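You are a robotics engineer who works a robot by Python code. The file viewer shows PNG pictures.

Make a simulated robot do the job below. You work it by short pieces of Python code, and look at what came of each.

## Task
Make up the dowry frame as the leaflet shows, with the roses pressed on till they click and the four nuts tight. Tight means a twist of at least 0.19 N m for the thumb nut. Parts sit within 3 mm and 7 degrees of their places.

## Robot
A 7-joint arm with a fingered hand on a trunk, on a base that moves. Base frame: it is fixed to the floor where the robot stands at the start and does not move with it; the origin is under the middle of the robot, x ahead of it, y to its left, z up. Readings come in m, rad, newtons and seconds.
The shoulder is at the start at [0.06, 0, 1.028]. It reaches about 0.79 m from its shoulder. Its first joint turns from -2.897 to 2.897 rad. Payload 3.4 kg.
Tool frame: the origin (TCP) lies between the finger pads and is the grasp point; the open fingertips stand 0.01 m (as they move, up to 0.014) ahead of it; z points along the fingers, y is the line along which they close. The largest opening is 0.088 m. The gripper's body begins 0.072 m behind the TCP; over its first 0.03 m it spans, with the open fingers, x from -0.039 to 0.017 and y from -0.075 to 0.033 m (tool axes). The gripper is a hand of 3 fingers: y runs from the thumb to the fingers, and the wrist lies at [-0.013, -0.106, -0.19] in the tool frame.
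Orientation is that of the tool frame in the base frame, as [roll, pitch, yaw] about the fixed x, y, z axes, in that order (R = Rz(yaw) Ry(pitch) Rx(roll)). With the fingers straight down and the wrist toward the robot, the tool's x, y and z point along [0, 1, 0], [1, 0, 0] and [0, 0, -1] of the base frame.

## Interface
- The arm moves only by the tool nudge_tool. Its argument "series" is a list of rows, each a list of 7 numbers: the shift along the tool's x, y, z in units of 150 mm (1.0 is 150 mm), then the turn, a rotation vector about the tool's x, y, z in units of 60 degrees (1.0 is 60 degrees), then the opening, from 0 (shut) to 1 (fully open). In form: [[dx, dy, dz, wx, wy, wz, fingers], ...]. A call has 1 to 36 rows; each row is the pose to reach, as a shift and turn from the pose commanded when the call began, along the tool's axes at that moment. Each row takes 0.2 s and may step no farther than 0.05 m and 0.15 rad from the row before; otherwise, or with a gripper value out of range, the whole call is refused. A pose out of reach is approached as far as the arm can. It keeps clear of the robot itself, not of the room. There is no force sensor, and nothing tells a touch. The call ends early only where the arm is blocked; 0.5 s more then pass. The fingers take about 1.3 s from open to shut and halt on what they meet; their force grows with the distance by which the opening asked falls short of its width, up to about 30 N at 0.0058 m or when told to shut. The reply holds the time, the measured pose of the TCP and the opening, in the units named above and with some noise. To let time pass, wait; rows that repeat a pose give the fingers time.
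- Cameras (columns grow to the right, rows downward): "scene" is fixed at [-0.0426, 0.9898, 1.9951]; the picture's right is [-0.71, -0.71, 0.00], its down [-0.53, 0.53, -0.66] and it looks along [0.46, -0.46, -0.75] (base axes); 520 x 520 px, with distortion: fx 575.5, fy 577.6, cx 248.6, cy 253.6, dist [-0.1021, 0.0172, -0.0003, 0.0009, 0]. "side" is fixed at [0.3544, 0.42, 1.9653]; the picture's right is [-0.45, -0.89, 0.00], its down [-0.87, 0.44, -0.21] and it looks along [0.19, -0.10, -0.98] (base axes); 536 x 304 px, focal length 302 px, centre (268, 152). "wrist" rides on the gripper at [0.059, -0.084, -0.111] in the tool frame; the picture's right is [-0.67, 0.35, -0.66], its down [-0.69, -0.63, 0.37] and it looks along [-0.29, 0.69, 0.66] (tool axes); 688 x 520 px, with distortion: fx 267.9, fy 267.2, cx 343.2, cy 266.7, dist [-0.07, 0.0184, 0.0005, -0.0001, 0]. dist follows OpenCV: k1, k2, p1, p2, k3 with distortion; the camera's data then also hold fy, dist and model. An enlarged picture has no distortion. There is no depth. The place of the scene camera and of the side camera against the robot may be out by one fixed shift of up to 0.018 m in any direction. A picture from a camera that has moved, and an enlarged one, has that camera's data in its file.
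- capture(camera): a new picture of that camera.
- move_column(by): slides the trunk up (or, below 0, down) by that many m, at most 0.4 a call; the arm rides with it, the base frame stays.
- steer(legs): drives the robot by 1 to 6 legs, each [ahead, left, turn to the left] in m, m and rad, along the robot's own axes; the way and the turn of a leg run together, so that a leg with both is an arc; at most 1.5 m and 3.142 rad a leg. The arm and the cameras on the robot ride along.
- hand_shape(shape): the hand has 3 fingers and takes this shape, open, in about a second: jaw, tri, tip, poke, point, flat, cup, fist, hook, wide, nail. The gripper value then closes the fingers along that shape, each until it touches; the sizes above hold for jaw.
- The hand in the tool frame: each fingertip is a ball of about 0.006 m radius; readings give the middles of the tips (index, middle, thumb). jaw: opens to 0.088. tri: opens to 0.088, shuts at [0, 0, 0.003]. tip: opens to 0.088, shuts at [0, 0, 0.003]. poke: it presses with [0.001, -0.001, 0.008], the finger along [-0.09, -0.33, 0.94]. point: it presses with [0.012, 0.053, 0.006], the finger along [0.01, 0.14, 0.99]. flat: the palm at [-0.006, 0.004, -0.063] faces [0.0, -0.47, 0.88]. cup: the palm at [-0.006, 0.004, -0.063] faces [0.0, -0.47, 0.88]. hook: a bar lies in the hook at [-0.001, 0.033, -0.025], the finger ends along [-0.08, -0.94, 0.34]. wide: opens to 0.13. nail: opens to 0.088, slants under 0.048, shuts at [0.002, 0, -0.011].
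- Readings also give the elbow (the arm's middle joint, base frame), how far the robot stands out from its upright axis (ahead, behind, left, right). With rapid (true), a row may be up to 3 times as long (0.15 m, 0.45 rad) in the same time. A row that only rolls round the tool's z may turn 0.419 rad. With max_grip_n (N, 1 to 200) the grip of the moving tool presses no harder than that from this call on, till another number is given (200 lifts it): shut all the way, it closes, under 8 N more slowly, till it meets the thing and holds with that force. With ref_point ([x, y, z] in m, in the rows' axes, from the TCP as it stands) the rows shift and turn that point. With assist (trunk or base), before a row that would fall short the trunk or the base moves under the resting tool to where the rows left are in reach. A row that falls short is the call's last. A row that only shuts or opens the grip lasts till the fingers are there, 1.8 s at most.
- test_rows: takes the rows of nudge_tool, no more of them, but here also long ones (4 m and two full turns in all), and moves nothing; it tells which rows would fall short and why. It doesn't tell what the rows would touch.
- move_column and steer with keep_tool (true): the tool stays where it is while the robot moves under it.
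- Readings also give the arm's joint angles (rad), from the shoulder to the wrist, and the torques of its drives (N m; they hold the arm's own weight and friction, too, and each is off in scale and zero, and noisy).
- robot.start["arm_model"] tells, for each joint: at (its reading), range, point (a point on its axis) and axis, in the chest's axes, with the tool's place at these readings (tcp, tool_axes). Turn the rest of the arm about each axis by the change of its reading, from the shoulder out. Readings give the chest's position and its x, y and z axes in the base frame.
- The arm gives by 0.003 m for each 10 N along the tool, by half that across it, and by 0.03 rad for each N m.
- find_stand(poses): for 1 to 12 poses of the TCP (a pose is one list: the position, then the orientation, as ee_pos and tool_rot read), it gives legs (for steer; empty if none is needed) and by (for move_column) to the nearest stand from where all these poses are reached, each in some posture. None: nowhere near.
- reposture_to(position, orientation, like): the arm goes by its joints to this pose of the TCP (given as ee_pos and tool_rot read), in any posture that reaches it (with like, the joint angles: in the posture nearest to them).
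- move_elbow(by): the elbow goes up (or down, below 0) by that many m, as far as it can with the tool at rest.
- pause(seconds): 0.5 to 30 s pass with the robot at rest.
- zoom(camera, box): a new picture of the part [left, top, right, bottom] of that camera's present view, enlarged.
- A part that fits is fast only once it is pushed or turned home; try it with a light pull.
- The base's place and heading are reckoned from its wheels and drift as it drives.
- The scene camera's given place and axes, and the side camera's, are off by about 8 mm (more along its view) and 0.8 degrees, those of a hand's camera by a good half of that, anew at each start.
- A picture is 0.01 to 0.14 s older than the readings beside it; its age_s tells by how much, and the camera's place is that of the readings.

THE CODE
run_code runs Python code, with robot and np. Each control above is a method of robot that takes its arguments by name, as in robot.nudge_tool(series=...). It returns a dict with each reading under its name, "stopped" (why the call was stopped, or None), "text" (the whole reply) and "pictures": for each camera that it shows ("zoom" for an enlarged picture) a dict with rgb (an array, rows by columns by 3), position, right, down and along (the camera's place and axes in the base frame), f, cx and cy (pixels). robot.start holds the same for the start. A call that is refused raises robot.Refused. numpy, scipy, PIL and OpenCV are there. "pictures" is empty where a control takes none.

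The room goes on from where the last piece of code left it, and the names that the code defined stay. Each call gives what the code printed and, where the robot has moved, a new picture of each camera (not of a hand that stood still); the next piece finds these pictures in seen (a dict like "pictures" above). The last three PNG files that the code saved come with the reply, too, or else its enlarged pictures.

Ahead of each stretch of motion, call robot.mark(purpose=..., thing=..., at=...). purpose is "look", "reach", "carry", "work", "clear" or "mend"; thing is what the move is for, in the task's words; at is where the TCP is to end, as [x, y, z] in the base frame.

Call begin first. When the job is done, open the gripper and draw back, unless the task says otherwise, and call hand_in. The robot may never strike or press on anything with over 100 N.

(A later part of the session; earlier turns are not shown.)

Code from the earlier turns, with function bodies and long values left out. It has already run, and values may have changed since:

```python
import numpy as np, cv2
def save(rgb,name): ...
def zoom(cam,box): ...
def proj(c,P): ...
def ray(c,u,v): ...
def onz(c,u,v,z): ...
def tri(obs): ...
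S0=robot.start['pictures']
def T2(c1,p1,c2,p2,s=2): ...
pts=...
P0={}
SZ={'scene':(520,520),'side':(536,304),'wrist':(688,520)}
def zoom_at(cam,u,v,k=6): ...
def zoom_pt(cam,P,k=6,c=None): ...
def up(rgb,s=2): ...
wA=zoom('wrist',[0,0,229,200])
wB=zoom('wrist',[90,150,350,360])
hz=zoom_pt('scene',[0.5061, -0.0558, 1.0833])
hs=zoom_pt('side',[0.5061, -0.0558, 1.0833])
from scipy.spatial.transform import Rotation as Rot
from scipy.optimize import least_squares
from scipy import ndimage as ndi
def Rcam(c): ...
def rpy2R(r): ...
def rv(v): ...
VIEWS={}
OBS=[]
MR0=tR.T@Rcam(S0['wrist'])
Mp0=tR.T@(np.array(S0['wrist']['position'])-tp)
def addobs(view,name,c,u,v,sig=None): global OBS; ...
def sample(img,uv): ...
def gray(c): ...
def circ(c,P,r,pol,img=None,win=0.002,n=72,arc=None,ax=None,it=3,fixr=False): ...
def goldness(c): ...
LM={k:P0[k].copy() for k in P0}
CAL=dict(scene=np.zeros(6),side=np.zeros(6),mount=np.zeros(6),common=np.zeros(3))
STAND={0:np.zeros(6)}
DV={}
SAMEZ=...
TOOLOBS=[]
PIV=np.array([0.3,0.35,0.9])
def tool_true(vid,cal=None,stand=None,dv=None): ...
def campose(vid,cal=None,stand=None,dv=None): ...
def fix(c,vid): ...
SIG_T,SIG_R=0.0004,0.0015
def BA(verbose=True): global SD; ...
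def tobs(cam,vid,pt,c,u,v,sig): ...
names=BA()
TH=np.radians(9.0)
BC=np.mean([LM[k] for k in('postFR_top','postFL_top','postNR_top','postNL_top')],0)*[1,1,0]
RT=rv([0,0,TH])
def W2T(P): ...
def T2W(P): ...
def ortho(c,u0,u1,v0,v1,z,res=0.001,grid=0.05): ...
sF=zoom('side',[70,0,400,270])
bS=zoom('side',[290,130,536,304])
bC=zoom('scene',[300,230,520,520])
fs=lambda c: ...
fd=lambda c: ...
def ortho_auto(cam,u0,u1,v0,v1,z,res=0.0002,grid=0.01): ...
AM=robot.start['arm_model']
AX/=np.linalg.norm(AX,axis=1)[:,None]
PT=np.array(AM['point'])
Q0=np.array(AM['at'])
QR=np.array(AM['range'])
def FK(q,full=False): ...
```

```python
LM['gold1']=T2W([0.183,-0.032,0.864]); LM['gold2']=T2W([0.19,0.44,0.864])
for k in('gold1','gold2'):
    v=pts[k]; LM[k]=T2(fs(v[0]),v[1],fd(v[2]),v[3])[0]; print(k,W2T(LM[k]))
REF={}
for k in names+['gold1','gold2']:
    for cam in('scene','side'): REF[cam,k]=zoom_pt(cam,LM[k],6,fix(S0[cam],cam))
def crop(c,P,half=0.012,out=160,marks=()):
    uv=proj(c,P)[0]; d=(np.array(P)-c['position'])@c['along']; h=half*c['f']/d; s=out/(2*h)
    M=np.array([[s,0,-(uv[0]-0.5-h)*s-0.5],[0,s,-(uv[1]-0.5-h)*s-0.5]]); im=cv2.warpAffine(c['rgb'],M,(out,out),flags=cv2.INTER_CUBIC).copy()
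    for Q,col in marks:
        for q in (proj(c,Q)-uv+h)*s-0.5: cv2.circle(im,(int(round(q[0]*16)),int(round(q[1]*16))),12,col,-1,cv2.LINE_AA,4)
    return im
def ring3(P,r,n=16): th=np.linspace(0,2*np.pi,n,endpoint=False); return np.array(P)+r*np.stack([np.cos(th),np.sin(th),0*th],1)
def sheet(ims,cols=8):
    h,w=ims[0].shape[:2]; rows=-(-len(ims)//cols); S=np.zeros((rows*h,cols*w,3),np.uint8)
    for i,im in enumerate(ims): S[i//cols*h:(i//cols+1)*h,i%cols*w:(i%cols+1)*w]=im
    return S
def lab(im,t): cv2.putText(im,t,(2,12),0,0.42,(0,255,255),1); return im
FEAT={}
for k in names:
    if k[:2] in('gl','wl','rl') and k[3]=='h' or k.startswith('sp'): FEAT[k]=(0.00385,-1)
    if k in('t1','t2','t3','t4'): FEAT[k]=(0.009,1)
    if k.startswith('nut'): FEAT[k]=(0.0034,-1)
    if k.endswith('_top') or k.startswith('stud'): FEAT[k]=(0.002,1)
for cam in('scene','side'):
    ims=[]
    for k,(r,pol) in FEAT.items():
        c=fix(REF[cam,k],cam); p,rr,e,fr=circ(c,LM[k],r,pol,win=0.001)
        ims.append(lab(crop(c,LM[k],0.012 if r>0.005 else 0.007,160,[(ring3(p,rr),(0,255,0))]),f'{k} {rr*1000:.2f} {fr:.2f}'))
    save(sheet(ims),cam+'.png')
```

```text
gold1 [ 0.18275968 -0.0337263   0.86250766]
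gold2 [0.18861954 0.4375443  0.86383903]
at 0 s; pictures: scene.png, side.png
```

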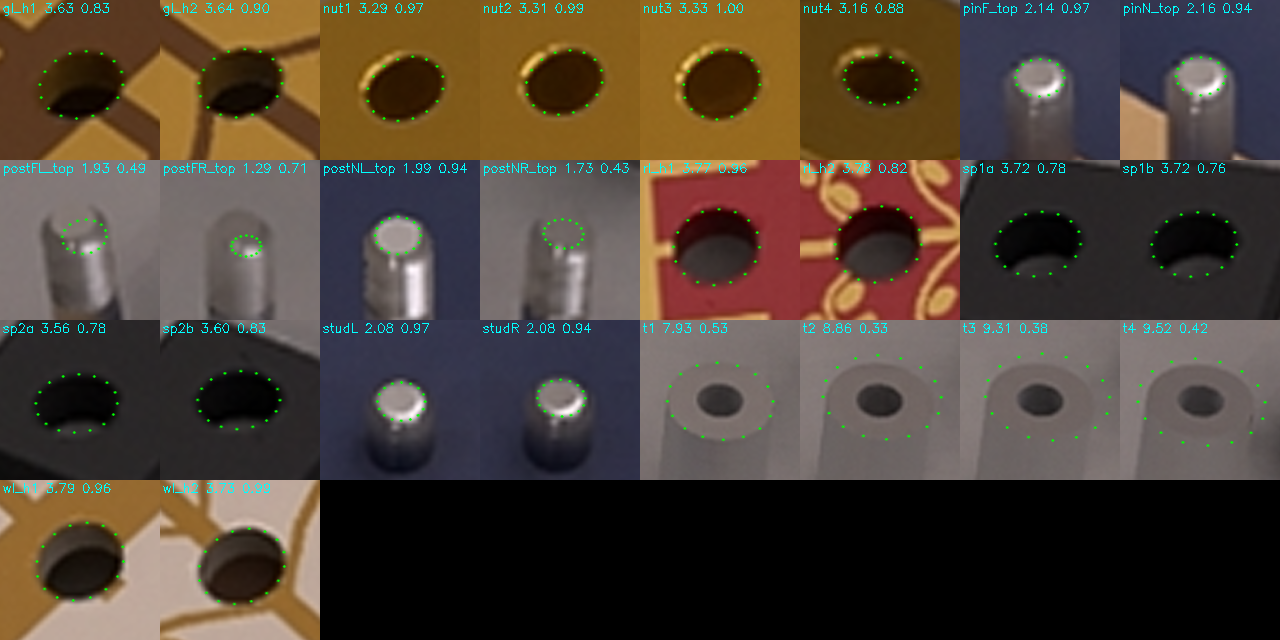

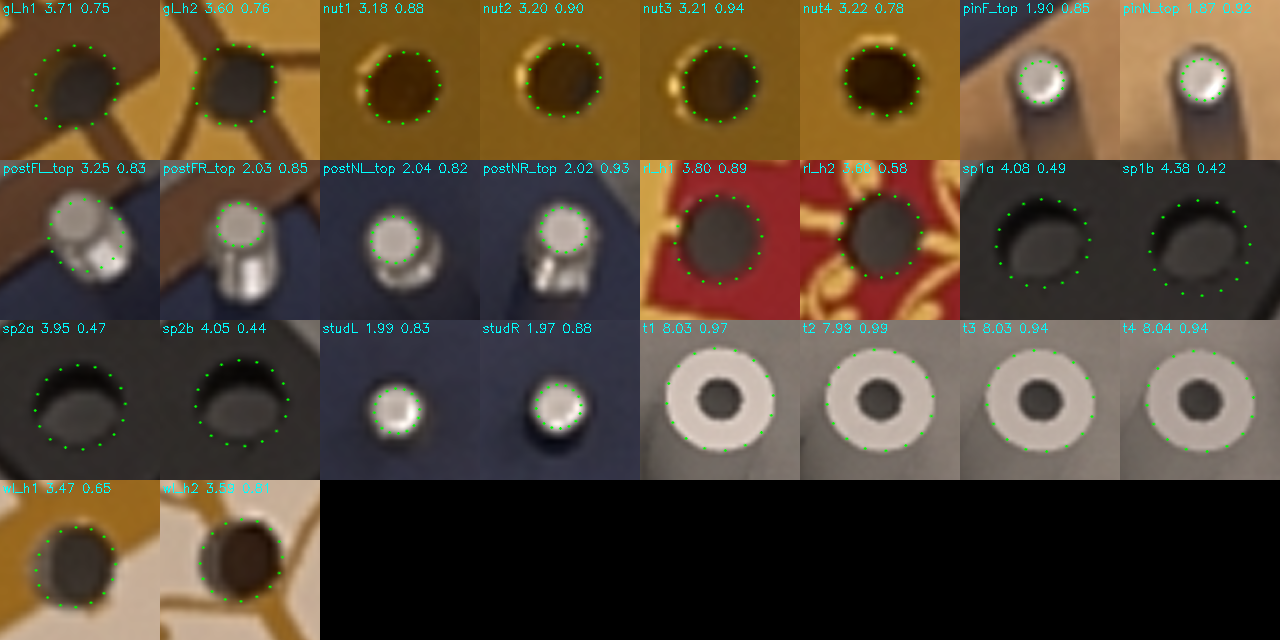

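```python
for k in('t1','t2','t3','t4'): FEAT[k]=(0.0034,-1)
for k in FEAT:
    if FEAT[k][0]==0.00385: FEAT[k]=(0.00375,-1)
def crop2px(c,P,half,out,dx,dy):
    uv=proj(c,P)[0]; d=(np.array(P)-c['position'])@c['along']; h=half*c['f']/d; return uv+np.array([dx,dy])*2*h/out
man={('scene','postFL_top'):(-9,-16),('scene','postFR_top'):(-1,-17),('scene','postNR_top'):(0,-11),('side','postFL_top'):(-5,-23)}
for cam in('scene','side'):
    for k,(r,pol) in FEAT.items():
        c=fix(REF[cam,k],cam)
        if (cam,k) in man: addobs(cam,k,c,*crop2px(c,LM[k],0.007,160,*man[cam,k]),0.7); continue
        p,rr,e,fr=circ(c,LM[k],r,pol,win=0.001)
        if fr>0.7: addobs(cam,k,c,*proj(c,p)[0],0.4)
for k in('t1','t2','t3','t4','nut4'):
    c=fix(wB,'w0'); p,rr,e,fr=circ(c,LM[k],0.0034,-1,win=0.001); print(k,rr,fr); addobs('w0',k,c,*proj(c,p)[0],0.4)
names=BA()
for n in names:
    if n.startswith(('post','pin','stud','ring')): print(n,W2T(LM[n]).round(4))
def Rdown(yaw,frame=RT):
    a=np.radians(yaw); y=np.array([np.cos(a),np.sin(a),0]); z=np.array([0,0,-1.]); return frame@np.stack([np.cross(y,z),y,z],1)
def IKstep(q,p,R,it=60):
    q=q.copy()
    for i in range(it):
        pp,RR,J=FK(q,True); e=np.r_[p-pp,0.3*Rot.from_matrix(R@RR.T).as_rotvec()]
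        if np.linalg.norm(e)<1e-5: break
        Jm=np.array([np.r_[np.cross(a,pp-o),0.3*a] for o,a in J]).T
        dq=Jm.T@np.linalg.solve(Jm@Jm.T+1e-5*np.eye(6),e); q=np.clip(q+dq*min(1,0.2/np.abs(dq).max()),QR[:,0],QR[:,1])
    return q,np.linalg.norm(e)
def simpath(q,seq,base,zc=1.0276):
    "seq of (T-frame pos, R in T frame); base=(u,v,heading in T)"
    Rb=rv([0,0,base[2]]); ob=np.array([base[0],base[1],zc])
    for p,R in seq:
        p1=Rb.T@(np.array(p)-ob);R1=Rb.T@R; p0,R0=FK(q); w=Rot.from_matrix(R1@R0.T).as_rotvec(); em=0
        for s in np.linspace(0,1,12)[1:]: q,e=IKstep(q,p0+s*(p1-p0),rv(s*w)@R0); em=max(em,e)
        print(np.round(p,3),q.round(2),round(em,4))
    return q
I3=np.eye(3); D=lambda a:Rdown(a,I3)
seq=[([0.07,0.15,1.0],D(60)),([0.093,0.207,0.87],D(124)),([0.05,0.1,0.96],D(34)),([0,0,0.87],D(-56)),([0.176,0.059,0.865],D(-65)),([0,0,0.88],D(-90)),([0.03,0.2,0.95],D(0)),([0.06,0.408,0.87],D(90)),([-0.02,0,0.88],D(90)),([0.2,-0.109,0.865],D(7)),([0.19,0.44,0.865],D(28)),([-0.127,-0.43,0.87],D(-60))]
q=simpath(Q0,seq,(-0.458,0.125,0))
```

```text
t1 0.0033645086355939633 0.9583333333333334
t2 0.0033224355437989485 0.9305555555555556
t3 0.0032800657109317284 0.9444444444444444
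t4 0.003221427735956554 0.9166666666666666
nut4 0.003050309585228416 0.8888888888888888
cost 16.2 n 103
scene [ 2.8 -0.6 -0.2  5.  -0.   4.7] sd [4.6 4.9 4.3 1.8 1.9 4.1]
side [-4.6  2.3 -0.6  3.3  2.5 -7.5] sd [4.2 4.2 4.1 2.4 3.4 4.1]
mount [ 0.4  3.3 -2.8 -2.7 -0.7 -2.1] sd [1.8 1.2 1.9 2.8 2.9 4.1]
common [-4.1  3.9 -1.8] sd [5.3 5.8 6. ]
pinF_top [ 1.890e-02 -3.000e-04  8.985e-01]
pinN_top [-2.130e-02 -3.000e-04  8.984e-01]
postFL_top [0.094  0.1222 0.9161]
postFR_top [ 0.0935 -0.1235  0.9162]
postNL_top [-0.091   0.1224  0.9162]
postNR_top [-0.0916 -0.1229  0.9161]
ringBL [0.0376 0.086  0.868 ]
ringBR [ 0.037 -0.087  0.868]
ringSL [-0.0189  0.0982  0.868 ]
ringSR [-0.0193 -0.099   0.868 ]
studL [-0.0694  0.0661  0.8699]
studR [-0.0696 -0.0667  0.8699]
[0.07 0.15 1.  ] [-0.12  0.39 -0.37  1.53  0.83  1.16 -1.57] 0.0
[0.093 0.207 0.87 ] [-0.07  1.15 -0.17  0.68  0.67  1.72 -2.24] 0.0
[0.05 0.1  0.96] [-0.15  0.25 -0.45  1.86  0.87  0.79 -1.41] 0.0
[0.   0.   0.87] [-0.98  0.66 -1.26  2.16  0.41  0.32  0.55] 0.0
[0.176 0.059 0.865] [-0.6   1.21 -1.12  1.14  0.5   0.92  0.98] 0.0
[0.   0.   0.88] [-0.99  1.01 -1.37  1.91  0.47  0.84  1.12] 0.0
[0.03 0.2  0.95] [-1.36  0.18 -1.22  2.1   0.15  0.34  0.06] 0.0
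[0.06  0.408 0.87 ] [-0.49  0.83 -0.21  1.25  0.92  1.02 -1.69] 0.0
[-0.02  0.    0.88] [ 0.2   0.67 -0.45  1.56  0.79  1.47 -2.47] 0.0
[ 0.2   -0.109  0.865] [ 0.25  1.2  -0.63  0.72  1.16  0.94 -1.03] 0.0
[0.19  0.44  0.865] [-0.72  1.25 -0.74  0.67  0.9   0.76 -0.31] 0.0
[-0.127 -0.43   0.87 ] [ 0.65  1.08 -0.93  1.18  1.28  0.73 -0.75] 0.0
at 0 s; pictures: none, as the robot has not moved
```

```python
tgt=T2W([-0.46,0.125,0]); th=TH
V=np.array([[np.sin(th),-(1-np.cos(th))],[1-np.cos(th),np.sin(th)]])/th
al=np.linalg.solve(V,tgt[:2]); print(tgt,al)
robot.mark(purpose='reach',thing='gold leaf',at=list(map(float,T2W([0.093,0.207,0.868]))))
r=robot.steer(legs=[[float(al[0]),float(al[1]),float(th)]]); print(r['text'])
```

```text
[0.15362217 0.41155693 0.        ] [0.18562978 0.3986449 ]
t: 2.9
ee_pos: [0.666, 0.4351, 1.0845]
tool_rot: [-3.141, 0.001, 1.725]
finger_gap: 0.0876
shape: jaw
fingertips: [[0.0042, 0.0491, 0.0023], [-0.009, 0.0497, 0.0029], [0.0005, -0.05, 0.0008]]
joint angles: [-0.305, 0.003, -0.506, 1.724, 0.173, 0.784, -0.283]
joint torques: [1.0, -5.93, -0.33, -5.72, 0.14, -0.42, -0.02]
elbow: [0.2521, 0.421, 1.2873]
trunk travel left (down, up): [-0.501, 0.089]
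robot x, y, heading: [0.1585, 0.4138, 0.155]
stands out: [0.57, 0.257, 0.271, 0.27]
chest position: [0.157, 0.4131, 1.0268]
chest axes: [[0.988, 0.1543, 0.0003], [-0.1543, 0.988, -0.0006], [-0.0004, 0.0005, 1.0]]
at 3 s; pictures: scene, wrist, side
```

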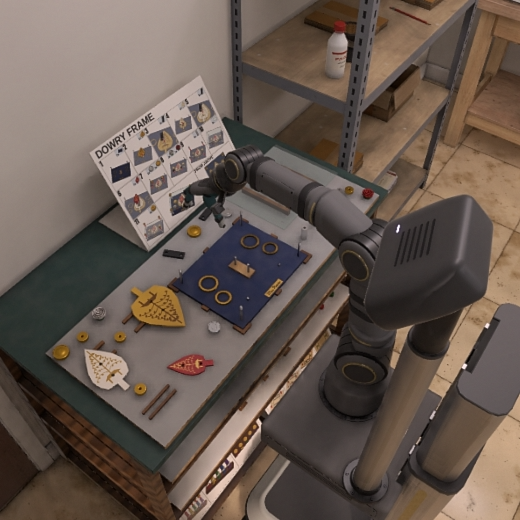

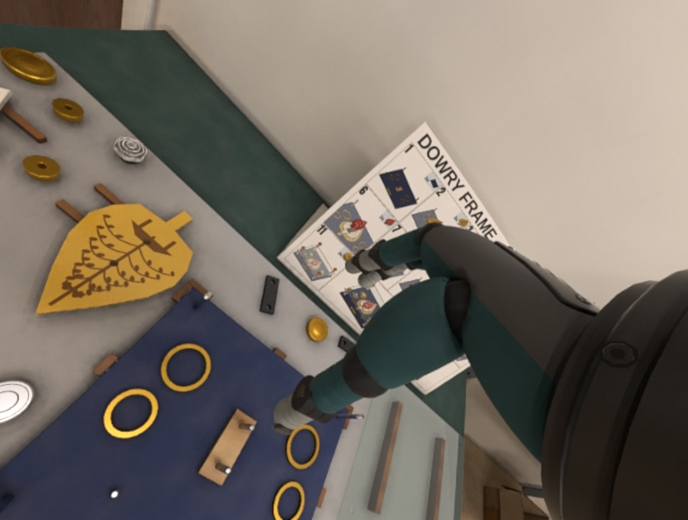

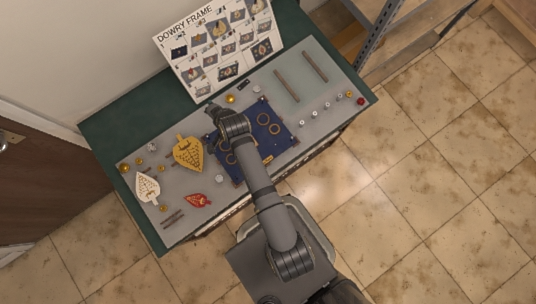

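```python
CUR=dict(stand=1,n=0); STAND[1]=np.zeros(6)
WINT={k:S0['wrist'][k] for k in('f','fy','cx','cy','dist')}
def newview():
    r=robot.capture(camera='wrist'); CUR['n']+=1; vid=f"w{CUR['n']}"
    c=r['pictures']['wrist']; tR=Rcam(c)@MR0.T; tp=np.array(r['ee_pos'])
    VIEWS[vid]=dict(kind='wrist',tp=tp,tR=tR,stand=CUR['stand'],pic=c,tips=np.array(r['fingertips']),q=np.array(r['joint angles']),gap=r['finger_gap'],tq=np.array(r['joint torques'])); CUR['vid']=vid; CUR['r']=r
    return vid
def wzoom(P,half=0.012,vid=None):
    vid=vid or CUR['vid']; c=fix(VIEWS[vid]['pic'],vid); d=(np.array(P)-c['position']); dz=d@c['along']
    if dz<0.02 or dz/np.linalg.norm(d)<0.45: return None
    u,v=proj(c,P)[0]
    if not(8<u<680 and 8<v<512): return None
    k=min(6,260/(half*1.5*268/dz*np.linalg.norm(d)/dz)); return fix(zoom_at('wrist',u,v,max(k,1.5)),vid)
RINGR={'ringBR':(0.0198,0.024),'ringBL':(0.0198,0.024),'ringSR':(0.0158,0.02),'ringSL':(0.0158,0.02)}
def meas_rings(keys=RINGR,coarse=False,show=None):
    vid=CUR['vid']
    for k in keys:
        z=wzoom(LM[k],0.035)
        if z is None: continue
        p=LM[k].copy(); a=z['rgb'].astype(float); R_=a[...,0]
        if coarse:
            G=ndi.gaussian_filter(a[...,0]-a[...,2],2); best=[]
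            for dx in np.arange(-0.014,0.0141,0.001):
                for dy in np.arange(-0.014,0.0141,0.001):
                    best.append((np.clip(sample(G,proj(z,ring3(p+[dx,dy,0],np.mean(RINGR[k]),32))),0,60).mean(),dx,dy))
            _,dx,dy=max(best); p=p+[dx,dy,0]
        po,ro,e,fr=circ(z,p,RINGR[k][1],1,R_,0.002); pi,ri,e2,fr2=circ(z,p,RINGR[k][0],-1,R_,0.002)
        ok=min(fr,fr2)>0.5 and np.linalg.norm(po-pi)<0.0003 and abs(ro/RINGR[k][1]-1)<0.05
        if ok: addobs(vid,k,z,*proj(z,(po+pi)/2)[0],0.00008*z['f']/((po-z['position'])@z['along'])*(1 if min(fr,fr2)>0.8 else 2))
        if show is not None: show.append(lab(crop(z,LM[k],0.035,160,[(ring3(po,ro),(0,255,0) if ok else (255,0,0))]),f'{k} {ro*1000:.2f} {fr:.2f}'))
def meas_feat(keys,show=None,win=0.001,thr=0.7):
    vid=CUR['vid']
    for k in keys:
        z=wzoom(LM[k])
        if z is None: continue
        r,pol=FEAT[k]; p,rr,e,fr=circ(z,LM[k],r,pol,win=win)
        ok=fr>thr and abs(rr-r)<0.0004
        if ok: addobs(vid,k,z,*proj(z,p)[0],max(0.4,0.00015*z['f']/((p-z['position'])@z['along'])))
        if show is not None: show.append(lab(crop(z,LM[k],0.008,160,[(ring3(p,rr),(0,255,0) if ok else (255,0,0))]),f'{k} {rr*1000:.2f} {fr:.2f}'))
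vid=newview(); sh=[]; meas_rings(coarse=True,show=sh); BA()
meas_feat(FEAT,sh); save(sheet(sh),'a.png')
```

```text
Traceback (most recent call last):
  File "code15", line 41, in <module>
    vid=newview(); sh=[]; meas_rings(coarse=True,show=sh); BA()
  File "code15", line 6, in newview
    c=r['pictures']['wrist']; tR=Rcam(c)@MR0.T; tp=np.array(r['ee_pos'])
                                                            ~^^^^^^^^^^
KeyError: 'ee_pos'
at 3 s; pictures: none, as the robot has not moved
```

```python
rc=robot.capture(camera='wrist'); print(rc.keys(), rc['text']); print({k:v for k,v in rc['pictures']['wrist'].items() if k!='rgb'})
rz=robot.zoom(camera='wrist',box=[0,0,100,100]); print(rz.keys(), rz['text']); print({k:v for k,v in rz['pictures']['zoom'].items() if k!='rgb'})
print({k:v for k,v in seen['wrist'].items() if k!='rgb'}); print(r.keys(), r['pictures'].keys())
tR=rpy2R(r['tool_rot']); print(np.array(r['ee_pos'])+tR@Mp0, (tR@MR0).T)
```

```text
dict_keys(['stopped', 'text', 'taken', 'pictures']) taken
{'position': array([0.5738, 0.4811, 1.1932]), 'right': array([ 0.4462, -0.6072,  0.6574]), 'down': array([-0.515 , -0.775 , -0.3663]), 'along': array([ 0.732 , -0.1752, -0.6585]), 'f': 267.9, 'cx': 343.2, 'cy': 266.7, 'fy': 267.2, 'dist': array([-0.07  ,  0.0184,  0.0005, -0.0001,  0.    ]), 'model': 'radial', 'age_s': 0.047}
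dict_keys(['stopped', 'text', '4.76 times; it has an f, cx and cy of its own', 'pictures']) 4.76 times; it has an f, cx and cy of its own
{'position': array([0.5738, 0.4811, 1.1932]), 'right': array([ 0.4462, -0.6072,  0.6574]), 'down': array([-0.515 , -0.775 , -0.3663]), 'along': array([ 0.732 , -0.1752, -0.6585]), 'f': 1274.5, 'cx': 1828.5, 'cy': 1364.6, 'age_s': 0.047}
{'position': array([0.5738, 0.4811, 1.1932]), 'right': array([ 0.4462, -0.6072,  0.6574]), 'down': array([-0.515 , -0.775 , -0.3663]), 'along': array([ 0.732 , -0.1752, -0.6585]), 'f': 267.9, 'cx': 343.2, 'cy': 266.7, 'fy': 267.2, 'dist': array([-0.07  ,  0.0184,  0.0005, -0.0001,  0.    ]), 'model': 'radial', 'age_s': 0.047}
dict_keys(['stopped', 'text', 't', 'ee_pos', 'tool_rot', 'finger_gap', 'shape', 'fingertips', 'joint angles', 'joint torques', 'elbow', 'trunk travel left (down, up)', 'robot x, y, heading', 'stands out', 'chest position', 'chest axes', 'pictures']) dict_keys([])
[0.57410711 0.48135566 1.19447986] [[ 0.44684026 -0.60748054  0.65673524]
 [-0.51825676 -0.77414631 -0.36346585]
 [ 0.72920759 -0.1779463  -0.66075063]]
at 3 s; pictures: 128_zoom.png
```

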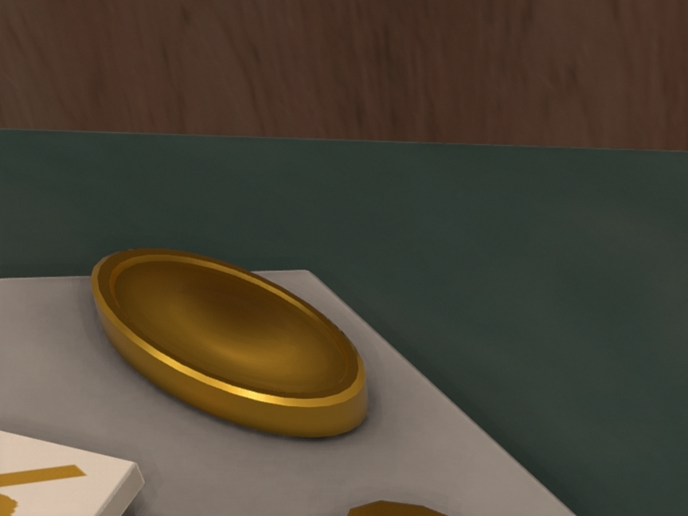

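```python
LAST=dict(r=r); PAIRS=[(np.array(robot.start['ee_pos']),rpy2R(robot.start['tool_rot']),np.array(S0['wrist']['position']),Rcam(S0['wrist']))]
VIEWS['w0'].update(cp=np.array(S0['wrist']['position']),cR=Rcam(S0['wrist']))
def refresh_mount():
    global Mp0,MR0
    MR0=Rot.from_matrix([tR.T@cR for tp,tR,cp,cR in PAIRS]).mean().as_matrix()
    Mp0=np.mean([(cR@MR0.T).T@(cp-tp) for tp,tR,cp,cR in PAIRS],0)
    for V in VIEWS.values():
        if V['kind']=='wrist': V['tR']=V['cR']@MR0.T; V['tp']=V['cp']-V['tR']@Mp0
def newview():
    c=robot.capture(camera='wrist')['pictures']['wrist']; CUR['n']+=1; vid=f"w{CUR['n']}"; r=LAST['r']
    cp=np.array(c['position']);cR=Rcam(c)
    if not LAST.get('used'): PAIRS.append((np.array(r['ee_pos']),rpy2R(r['tool_rot']),cp,cR)); LAST['used']=True
    tR=cR@MR0.T
    VIEWS[vid]=dict(kind='wrist',cp=cp,cR=cR,tp=cp-tR@Mp0,tR=tR,stand=CUR['stand'],pic=c,tips=np.array(r['fingertips']),q=np.array(r['joint angles']),gap=r['finger_gap'],tq=np.array(r['joint torques'])); CUR['vid']=vid
    return vid
vid=newview(); refresh_mount(); sh=[]; meas_rings(coarse=True,show=sh); BA()
meas_feat(FEAT,sh); save(sheet(sh),'a.png')
```

```text
cost 16.6 n 107
scene [ 2.9 -0.8 -0.5  4.7  0.1  4.4] sd [4.6 4.9 4.2 1.5 1.9 4.1]
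side [-4.6  2.5 -0.3  2.9  3.  -7.6] sd [4.2 4.2 4.1 2.1 3.2 4.1]
mount [ 0.1  3.3 -3.3 -2.2 -0.3 -2.1] sd [1.8 1.2 1.8 2.6 2.  4.1]
common [-3.7  3.9 -1.8] sd [5.2 5.8 6. ]
stand 1 [-0.3  0.8  0.   0.1 -0.  -6.1] sd [2.4 3.5 0.6 1.  1.  2.5]
at 3 s; pictures: a.png
```

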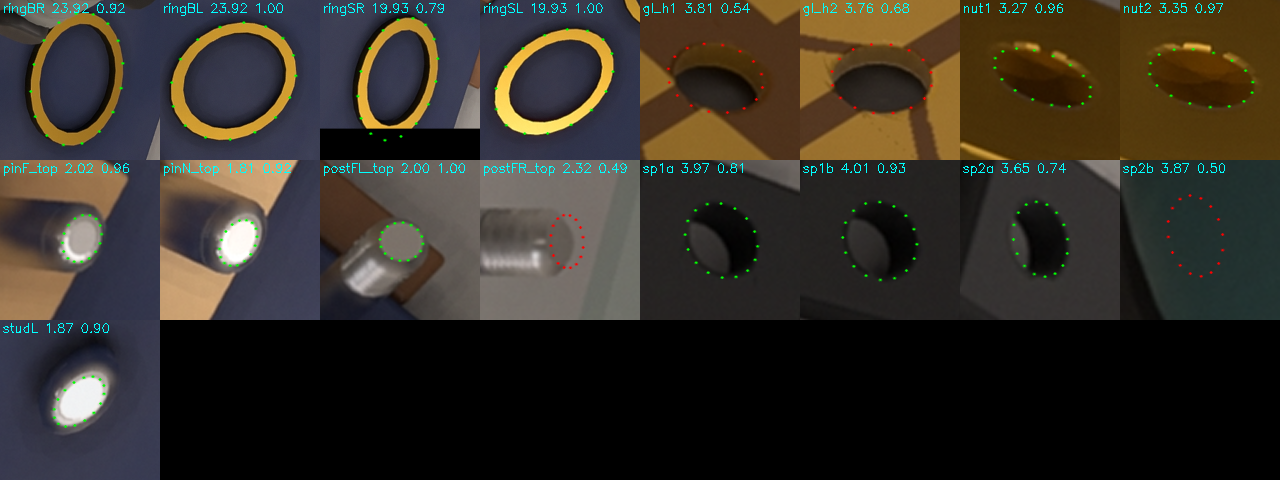

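```python
BA(False)
def toolT(vid=None):
    p,R=tool_true(vid or CUR['vid']); return W2T(p),RT.T@R
def yaw_of(R): return np.degrees(np.arctan2(R[1,1],R[0,1]))
def L(k): return W2T(LM[k])
G=dict(open=1.0,max=0.088)
def plan(start,wps,v=0.04,w=0.13,smooth=0.25,ramp=2.0):
    "wps: (p,R,opening or None); returns list of (p,R,opening)"
    P=[np.array(start[0],float)];Rr=[start[1]];O=[start[2]]
    for p,R,o in wps: P.append(np.array(p,float));Rr.append(Rr[-1] if R is None else R);O.append(O[-1] if o is None else o)
    X=[];qprev=None
    for i in range(len(P)-1):
        wv=Rot.from_matrix(Rr[i+1]@Rr[i].T).as_rotvec(); n=max(np.linalg.norm(P[i+1]-P[i])/v,np.linalg.norm(wv)/w,abs(O[i+1]-O[i])/0.25,0.05); m=int(np.ceil(n*20))
        for s in np.arange(m+(i==len(P)-2))/m:
            q=Rot.from_matrix(rv(s*wv)@Rr[i]).as_quat()
            if qprev is not None and q@qprev<0: q=-q
            qprev=q; X.append(np.r_[P[i]+s*(P[i+1]-P[i]),q,O[i]+s*(O[i+1]-O[i])])
    X=np.array(X)
    if len(wps)>1 and smooth>0:
        k=min(int(smooth*80),len(X)-2); Xp=np.vstack([2*X[0]-X[k:0:-1],X,2*X[-1]-X[-2:-k-2:-1]]); X=ndi.uniform_filter1d(Xp,2*k+1,axis=0)[k:len(Xp)-k]
    X[:,3:7]/=np.linalg.norm(X[:,3:7],axis=1)[:,None]; Rs=Rot.from_quat(X[:,3:7])
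    ds=np.maximum.reduce([np.linalg.norm(np.diff(X[:,:3],axis=0),axis=1)/v,(Rs[1:]*Rs[:-1].inv()).magnitude()/w,np.abs(np.diff(X[:,7]))/0.25])+1e-9; S=np.r_[0,np.cumsum(ds)]
    for N in range(1,200):
        t=np.arange(N)+0.5; sp=np.minimum(1,np.minimum(t+0.3,N-t+0.3)/max(ramp,1e-6))
        if sp.sum()>=S[-1]-1e-6: break
    ss=np.cumsum(sp)/sp.sum()*S[-1]; Y=np.stack([np.interp(ss,S,X[:,j]) for j in range(8)],1)
    return [(y[:3],Rot.from_quat(y[3:7]).as_matrix(),float(np.clip(y[7],0,1))) for y in Y]
def rows_of(start,poses):
    p0,R0=start[:2]; return [[*map(float,R0.T@(p-p0)/0.15),*map(float,Rot.from_matrix(R0.T@R).as_rotvec()/(np.pi/3)),float(o)] for p,R,o in poses]
CMD={}
def send(start,poses,**kw):
    i=0
    while i<len(poses):
        ch=poses[i:i+36]; r=robot.nudge_tool(series=rows_of(start,ch),**kw); LAST.update(r=r,used=False); G['open']=ch[-1][2]; CMD.update(p=ch[-1][0],R=ch[-1][1]); start=ch[-1]; i+=36
        if r['stopped']: print('STOPPED',r['stopped'],r['text']); break
    return r
def report():
    p,R=toolT(); r=LAST['r']
    print('t',r['t'],'tool',p.round(4),'yaw',round(yaw_of(R),2),'z',R[:,2].round(3),'| err mm',((p-CMD['p'])*1000).round(2),'mrad',(Rot.from_matrix(R@CMD['R'].T).as_rotvec()*1000).round(1),'gap',r['finger_gap'],'q',np.round(r['joint angles'],2),'tips',r['fingertips'])
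def go(wps,fromcmd=False,test=False,v=0.04,w=0.13,smooth=0.25,ramp=2.0,quiet=False,**kw):
    st=(CMD['p'],CMD['R'],G['open']) if fromcmd else (*toolT(),G['open'])
    poses=plan(st,wps,v,w,smooth,ramp)
    if test:
        t=robot.test_rows(series=rows_of(st,poses[:36])); print(len(poses),t['text']); return poses
    r=send(st,poses,**kw); newview()
    if not quiet: report()
    return r
def shape(s):
    r=robot.hand_shape(shape=s); LAST.update(r=r,used=False); G['open']=1.0; G['max']=0.13 if s=='wide' else 0.088; print(s,r['finger_gap'],r['fingertips'])
print(toolT())
wp=[([0.085,0.19,0.98],D(105),None),([0.093,0.207,0.935],D(124),0.114/0.13)]
G['open']=1.0
go(wp,test=True);
```

```text
(array([0.04999118, 0.06688593, 1.08396132]), array([[ 6.97808135e-03,  9.99975083e-01,  1.06765831e-03],
       [ 9.99975513e-01, -6.97751180e-03, -5.36253947e-04],
       [-5.28790987e-04,  1.07137419e-03, -9.99999286e-01]]))
19 every row is in reach
fingertips at the last pose, as now bent (base frame): [[0.649, 0.612, 0.932], [0.659, 0.622, 0.931], [0.721, 0.543, 0.933]]
at 3 s; pictures: scene, wrist, side
```

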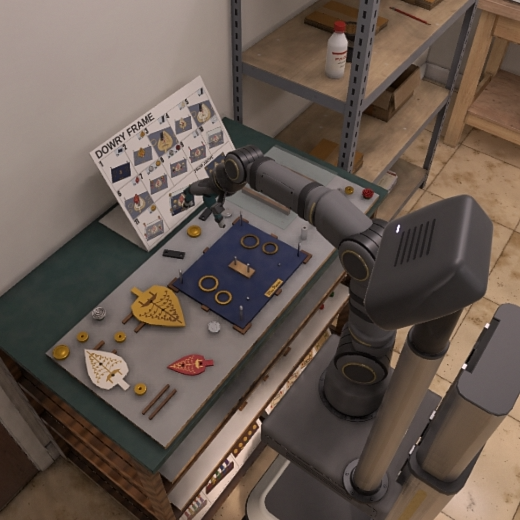

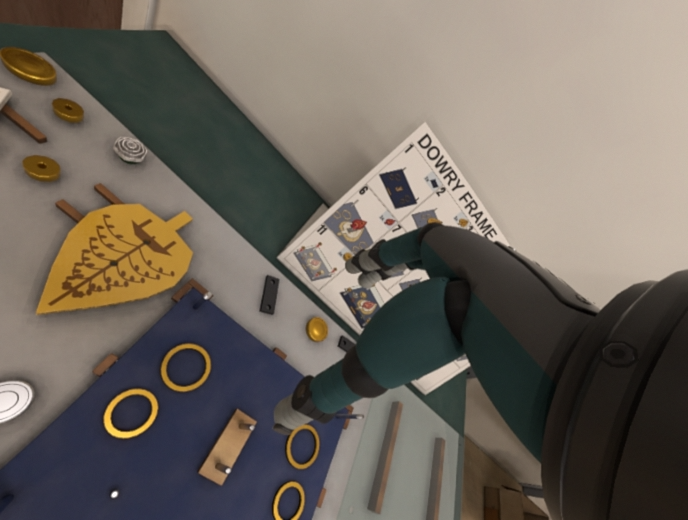

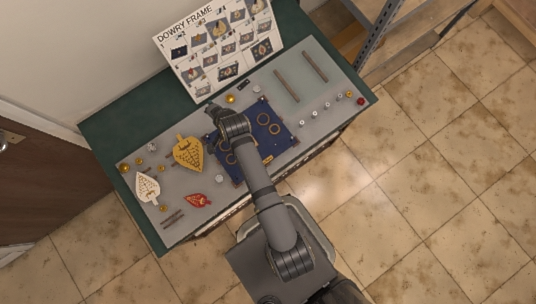

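```python
shape('wide')
go(wp); sh=[]; meas_rings(show=sh); meas_feat(FEAT,sh,win=0.002); save(sheet(sh),'a.png')
```

```text
wide 0.1272 [[0.0048, 0.0706, -0.012], [-0.0081, 0.0705, -0.0092], [0.0004, -0.0695, -0.0119]]
t 8.3 tool [0.0949 0.2069 0.9354] yaw 123.98 z [-0.006 -0.003 -1.   ] | err mm [ 1.89 -0.08  0.39] mrad [-3.2  6.  -0.4] gap 0.1157 q [-0.04  1.1  -0.13  0.55  0.65  1.86 -2.13] tips [[0.0048, 0.057, -0.0029], [-0.0088, 0.0594, -0.0042], [0.0003, -0.059, -0.0046]]
at 8 s; pictures: scene, wrist, side, a.png
```

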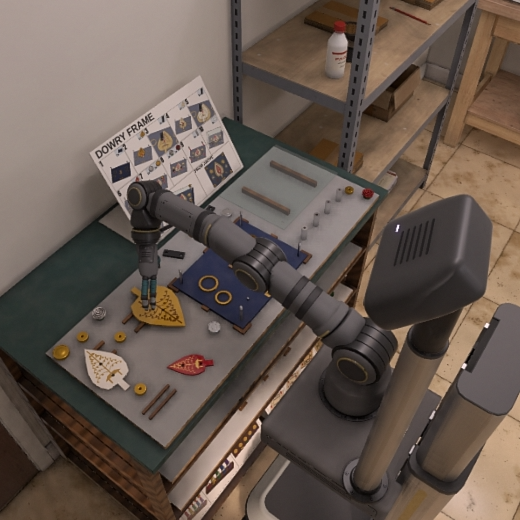

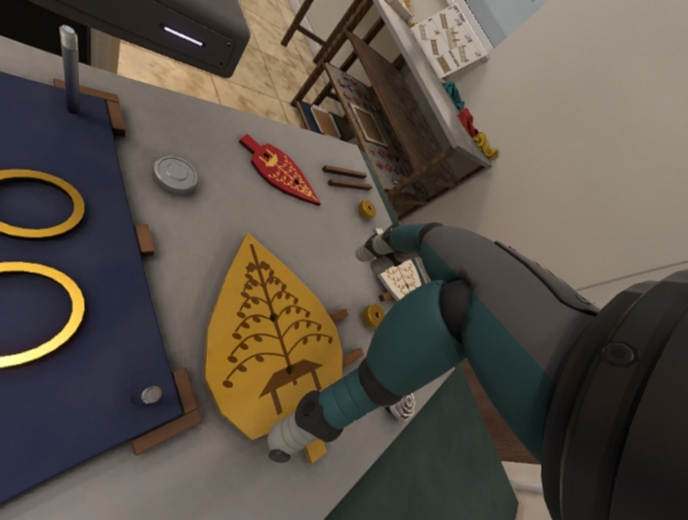

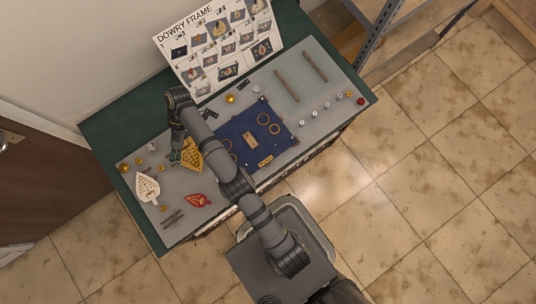

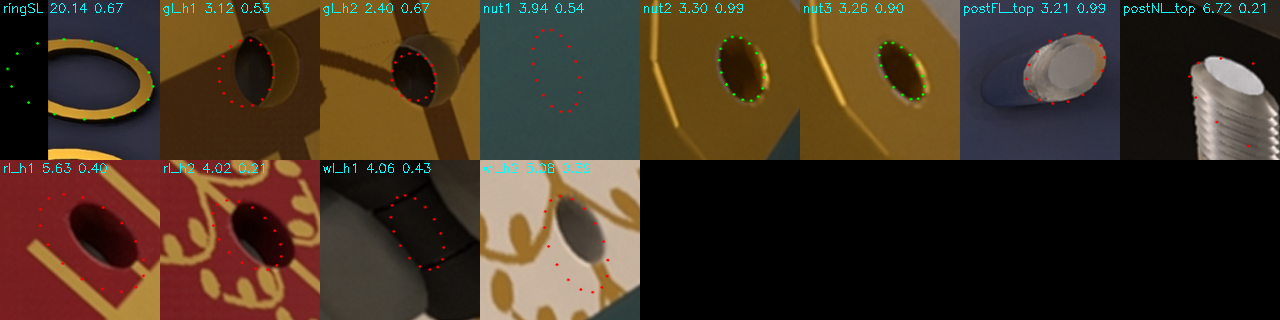

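```python
BA(False); sh=[]; meas_rings(show=sh); meas_feat(['nut2','nut3','postFL_top','postNL_top','gl_h1','gl_h2','rl_h1','rl_h2','wl_h2'],sh,win=0.0008); BA(); save(sheet(sh),'a.png')
def tipsW(vid=None):
    vid=vid or CUR['vid']; p,R=tool_true(vid); return p+VIEWS[vid]['tips']@R.T
def fzoom(cam,P,k=6): return fix(zoom_pt(cam,P,k,fix(S0[cam],cam)),cam)
def sph(c,P,r=0.006,n=24):
    d=np.array(P)-c['position']; d/=np.linalg.norm(d); a=np.cross(d,[0,0,1]);a/=np.linalg.norm(a);b=np.cross(d,a); th=np.linspace(0,2*np.pi,n,endpoint=False)
    return P+r*(np.cos(th)[:,None]*a+np.sin(th)[:,None]*b)
tw=tipsW(); ims=[]; TZ={}
for cam in('scene','side','wrist'):
    for i in (0,2):
        z=fzoom(cam,tw[i]) if cam!='wrist' else wzoom(tw[i],0.02); TZ[cam,i]=z
        ims.append(lab(crop(z,tw[i],0.02,400,[(sph(z,t),(255,0,0)) for t in tw]),cam+str(i)))
save(sheet(ims,3),'b.png')
```

```text
cost 20.1 n 126
scene [ 4.3 -3.5 -1.1  5.1 -0.9  5.3] sd [4.3 4.2 4.  0.9 1.4 3.9]
side [-6.1  3.7 -1.3  3.2  0.9 -7. ] sd [4.1 4.  3.9 1.5 2.2 3.9]
mount [ 1.6  3.1 -3.9 -2.9 -1.6 -2. ] sd [0.5 0.5 1.2 1.4 1.1 3.9]
common [-4.   0.6 -5.5] sd [4.8 4.6 4.6]
stand 1 [-1.1 -2.4 -0.2  0.1 -0.1 -5.6] sd [2.1 2.  0.6 0.9 0.9 2.1]
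at 8 s; pictures: a.png, b.png
```

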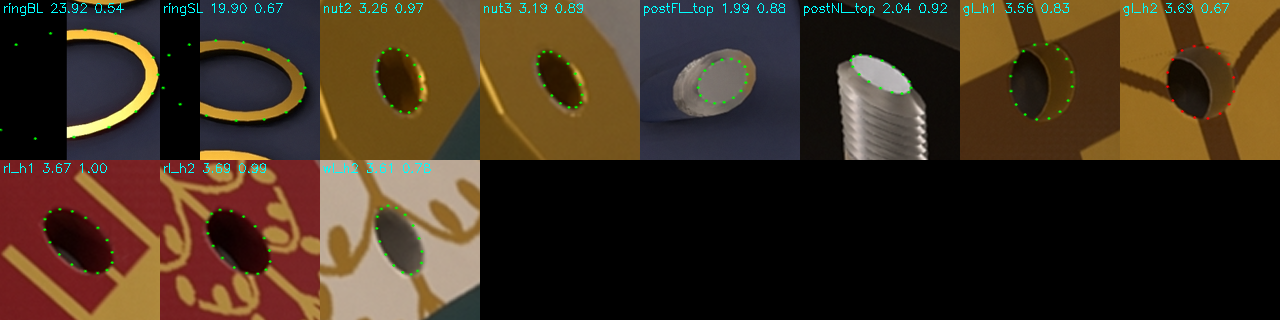

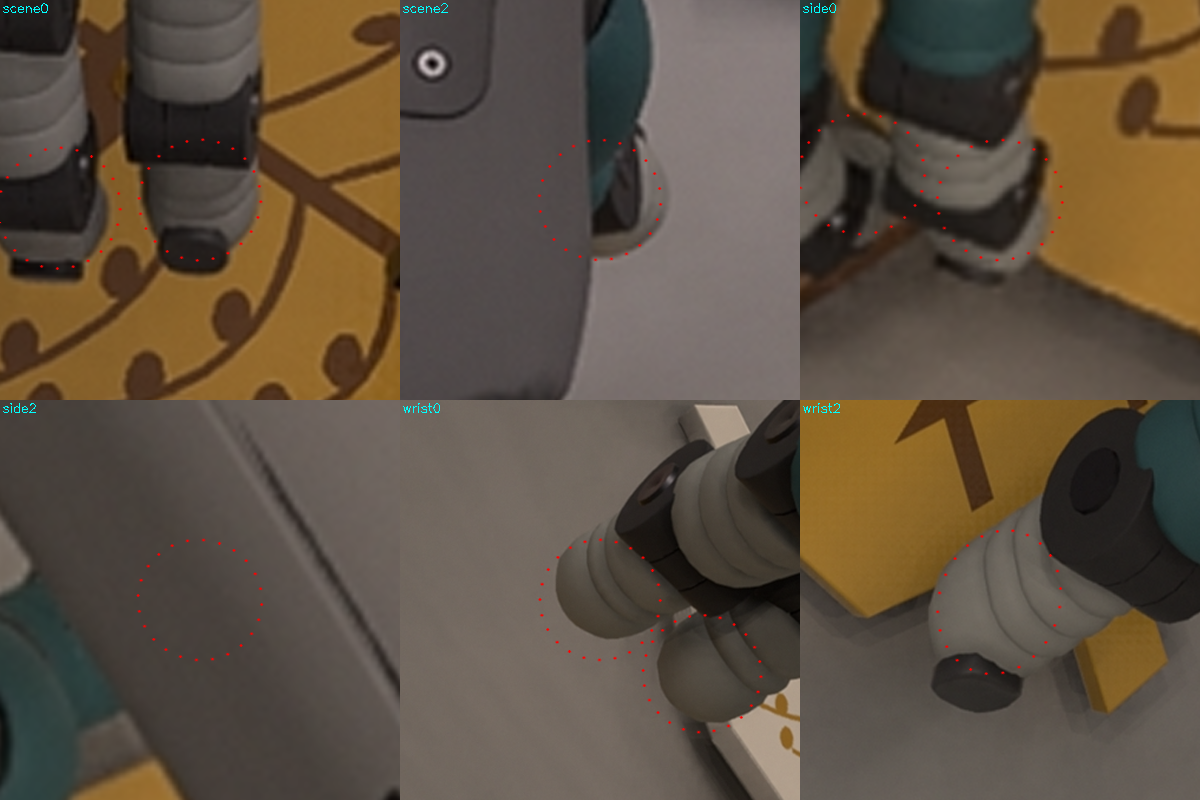

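```python
refresh_mount(); BA(False)
for n in('gl_h1','gl_h2','pinN_top','pinF_top','postFL_top','ringBL','rl_h1','sp1a','nut2'): print(n,L(n).round(4))
zg=L('gl_h1')[2]
zw=wzoom(T2W([0.09,0.2,zg]),0.1); save(ortho(zw,-0.01,0.2,0.1,0.31,zg,0.0002,0.01),'a.png')
ims=[]
for k in('gl_h1','gl_h2','rl_h1'):
    z=wzoom(LM[k],0.008); ims.append(lab(crop(z,LM[k],0.008,400,[(ring3(LM[k],0.00375,24),(0,255,0)),(ring3(LM[k]-[0,0,0.004],0.00375,24),(255,0,0)),(ring3(LM[k]-[0,0,0.005],0.00375,24),(0,0,255))]),k))
save(sheet(ims,3),'b.png')
```

```text
gl_h1 [0.1132 0.2088 0.8688]
gl_h2 [0.0732 0.2102 0.8688]
pinN_top [-0.0231 -0.0013  0.901 ]
pinF_top [ 0.017  -0.0014  0.9009]
postFL_top [0.0913 0.1203 0.9186]
ringBL [0.0353 0.0844 0.8708]
rl_h1 [-0.0877  0.2655  0.8609]
sp1a [0.1919 0.0662 0.8622]
nut2 [0.1039 0.3252 0.8688]
at 8 s; pictures: a.png, b.png
```

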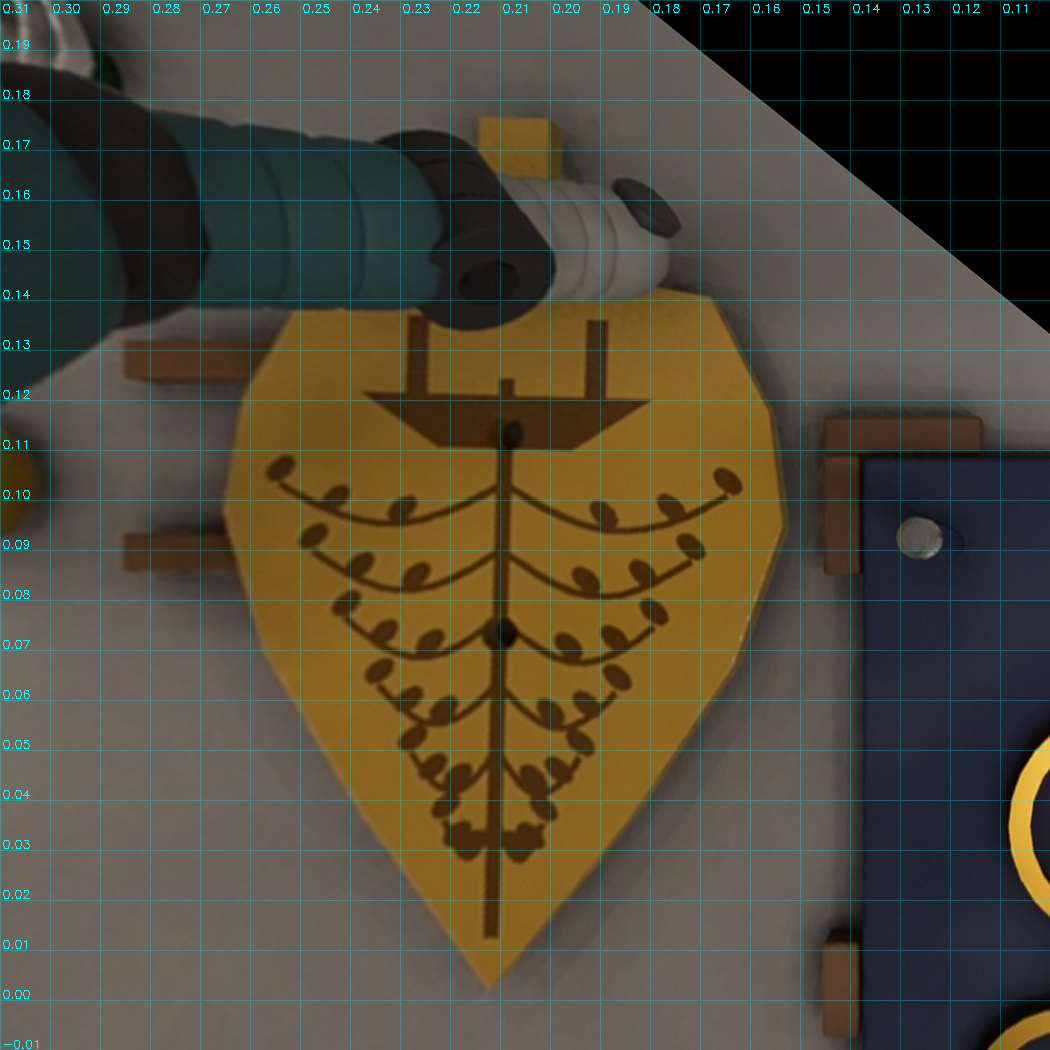

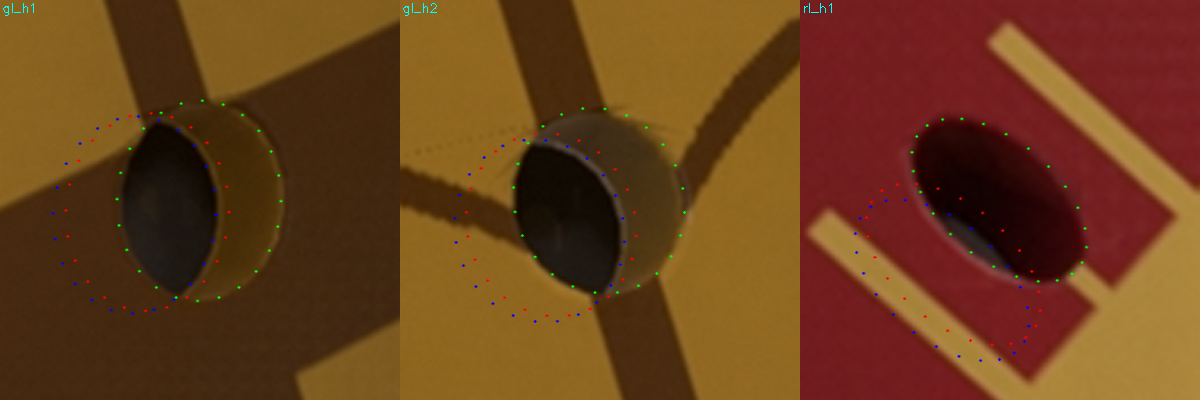

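```python
robot.mark(purpose='reach',thing='gold leaf',at=list(map(float,T2W([0.090,0.2046,0.8595]))))
go([([0.090,0.2046,0.905],D(125),1.0),([0.090,0.2046,0.8595],D(125),1.0)],v=0.025)
sh=[]; meas_rings(show=sh); meas_feat(['nut2','nut3','postFL_top','postNL_top','gl_h1','gl_h2','rl_h1','rl_h2'],sh,win=0.0008); BA(); report(); save(sheet(sh),'a.png')
def tipviews(cams=('scene','wrist'),name='b.png',half=0.025,extra=()):
    tw=tipsW(); ims=[]
    for cam in cams:
        for P in ((tw[0]+tw[1])/2,tw[2]):
            z=fzoom(cam,P) if cam!='wrist' else wzoom(P,half)
            if z is not None: ims.append(lab(crop(z,P,half,450,[(sph(z,t),(255,0,0)) for t in tw]+list(extra)),cam))
    save(sheet(ims,2),name); print('tips T',W2T(tw).round(4).tolist())
tipviews()
```

```text
t 9.8 tool [0.0892 0.2047 0.8592] yaw 124.69 z [ 0.002  0.003 -1.   ] | err mm [-0.84  0.09 -0.3 ] mrad [ 3.4 -2.3 -5.4] gap 0.1297 q [-0.08  1.13 -0.18  0.75  0.68  1.69 -2.28] tips [[0.0052, 0.0703, -0.0123], [-0.0092, 0.0709, -0.0112], [-0.0008, -0.07, -0.0127]]
cost 21.1 n 129
scene [ 4.2 -3.6 -1.3  5.  -0.8  5.6] sd [4.3 4.1 4.  0.9 1.3 3.9]
side [-6.   3.9 -1.4  3.   1.2 -6.7] sd [4.1 4.  3.9 1.5 2.2 3.9]
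mount [ 1.8  3.2 -3.4 -2.8 -1.5 -2.5] sd [0.4 0.4 1.2 1.4 1.1 3.9]
common [-4.   0.8 -6.1] sd [4.7 4.4 4.4]
stand 1 [-1.2 -2.4 -0.2 -0.  -0.1 -5.5] sd [2.  1.8 0.6 0.9 0.9 2. ]
t 9.8 tool [0.089  0.2044 0.8592] yaw 124.74 z [ 0.002  0.003 -1.   ] | err mm [-1.   -0.16 -0.29] mrad [ 3.1 -2.1 -4.6] gap 0.1297 q [-0.08  1.13 -0.18  0.75  0.68  1.69 -2.28] tips [[0.0052, 0.0703, -0.0123], [-0.0092, 0.0709, -0.0112], [-0.0008, -0.07, -0.0127]]
tips T [[0.0446, 0.2592, 0.8716], [0.0561, 0.2679, 0.8705], [0.1295, 0.1473, 0.8718]]
at 10 s; pictures: scene, wrist, side, a.png, b.png
```

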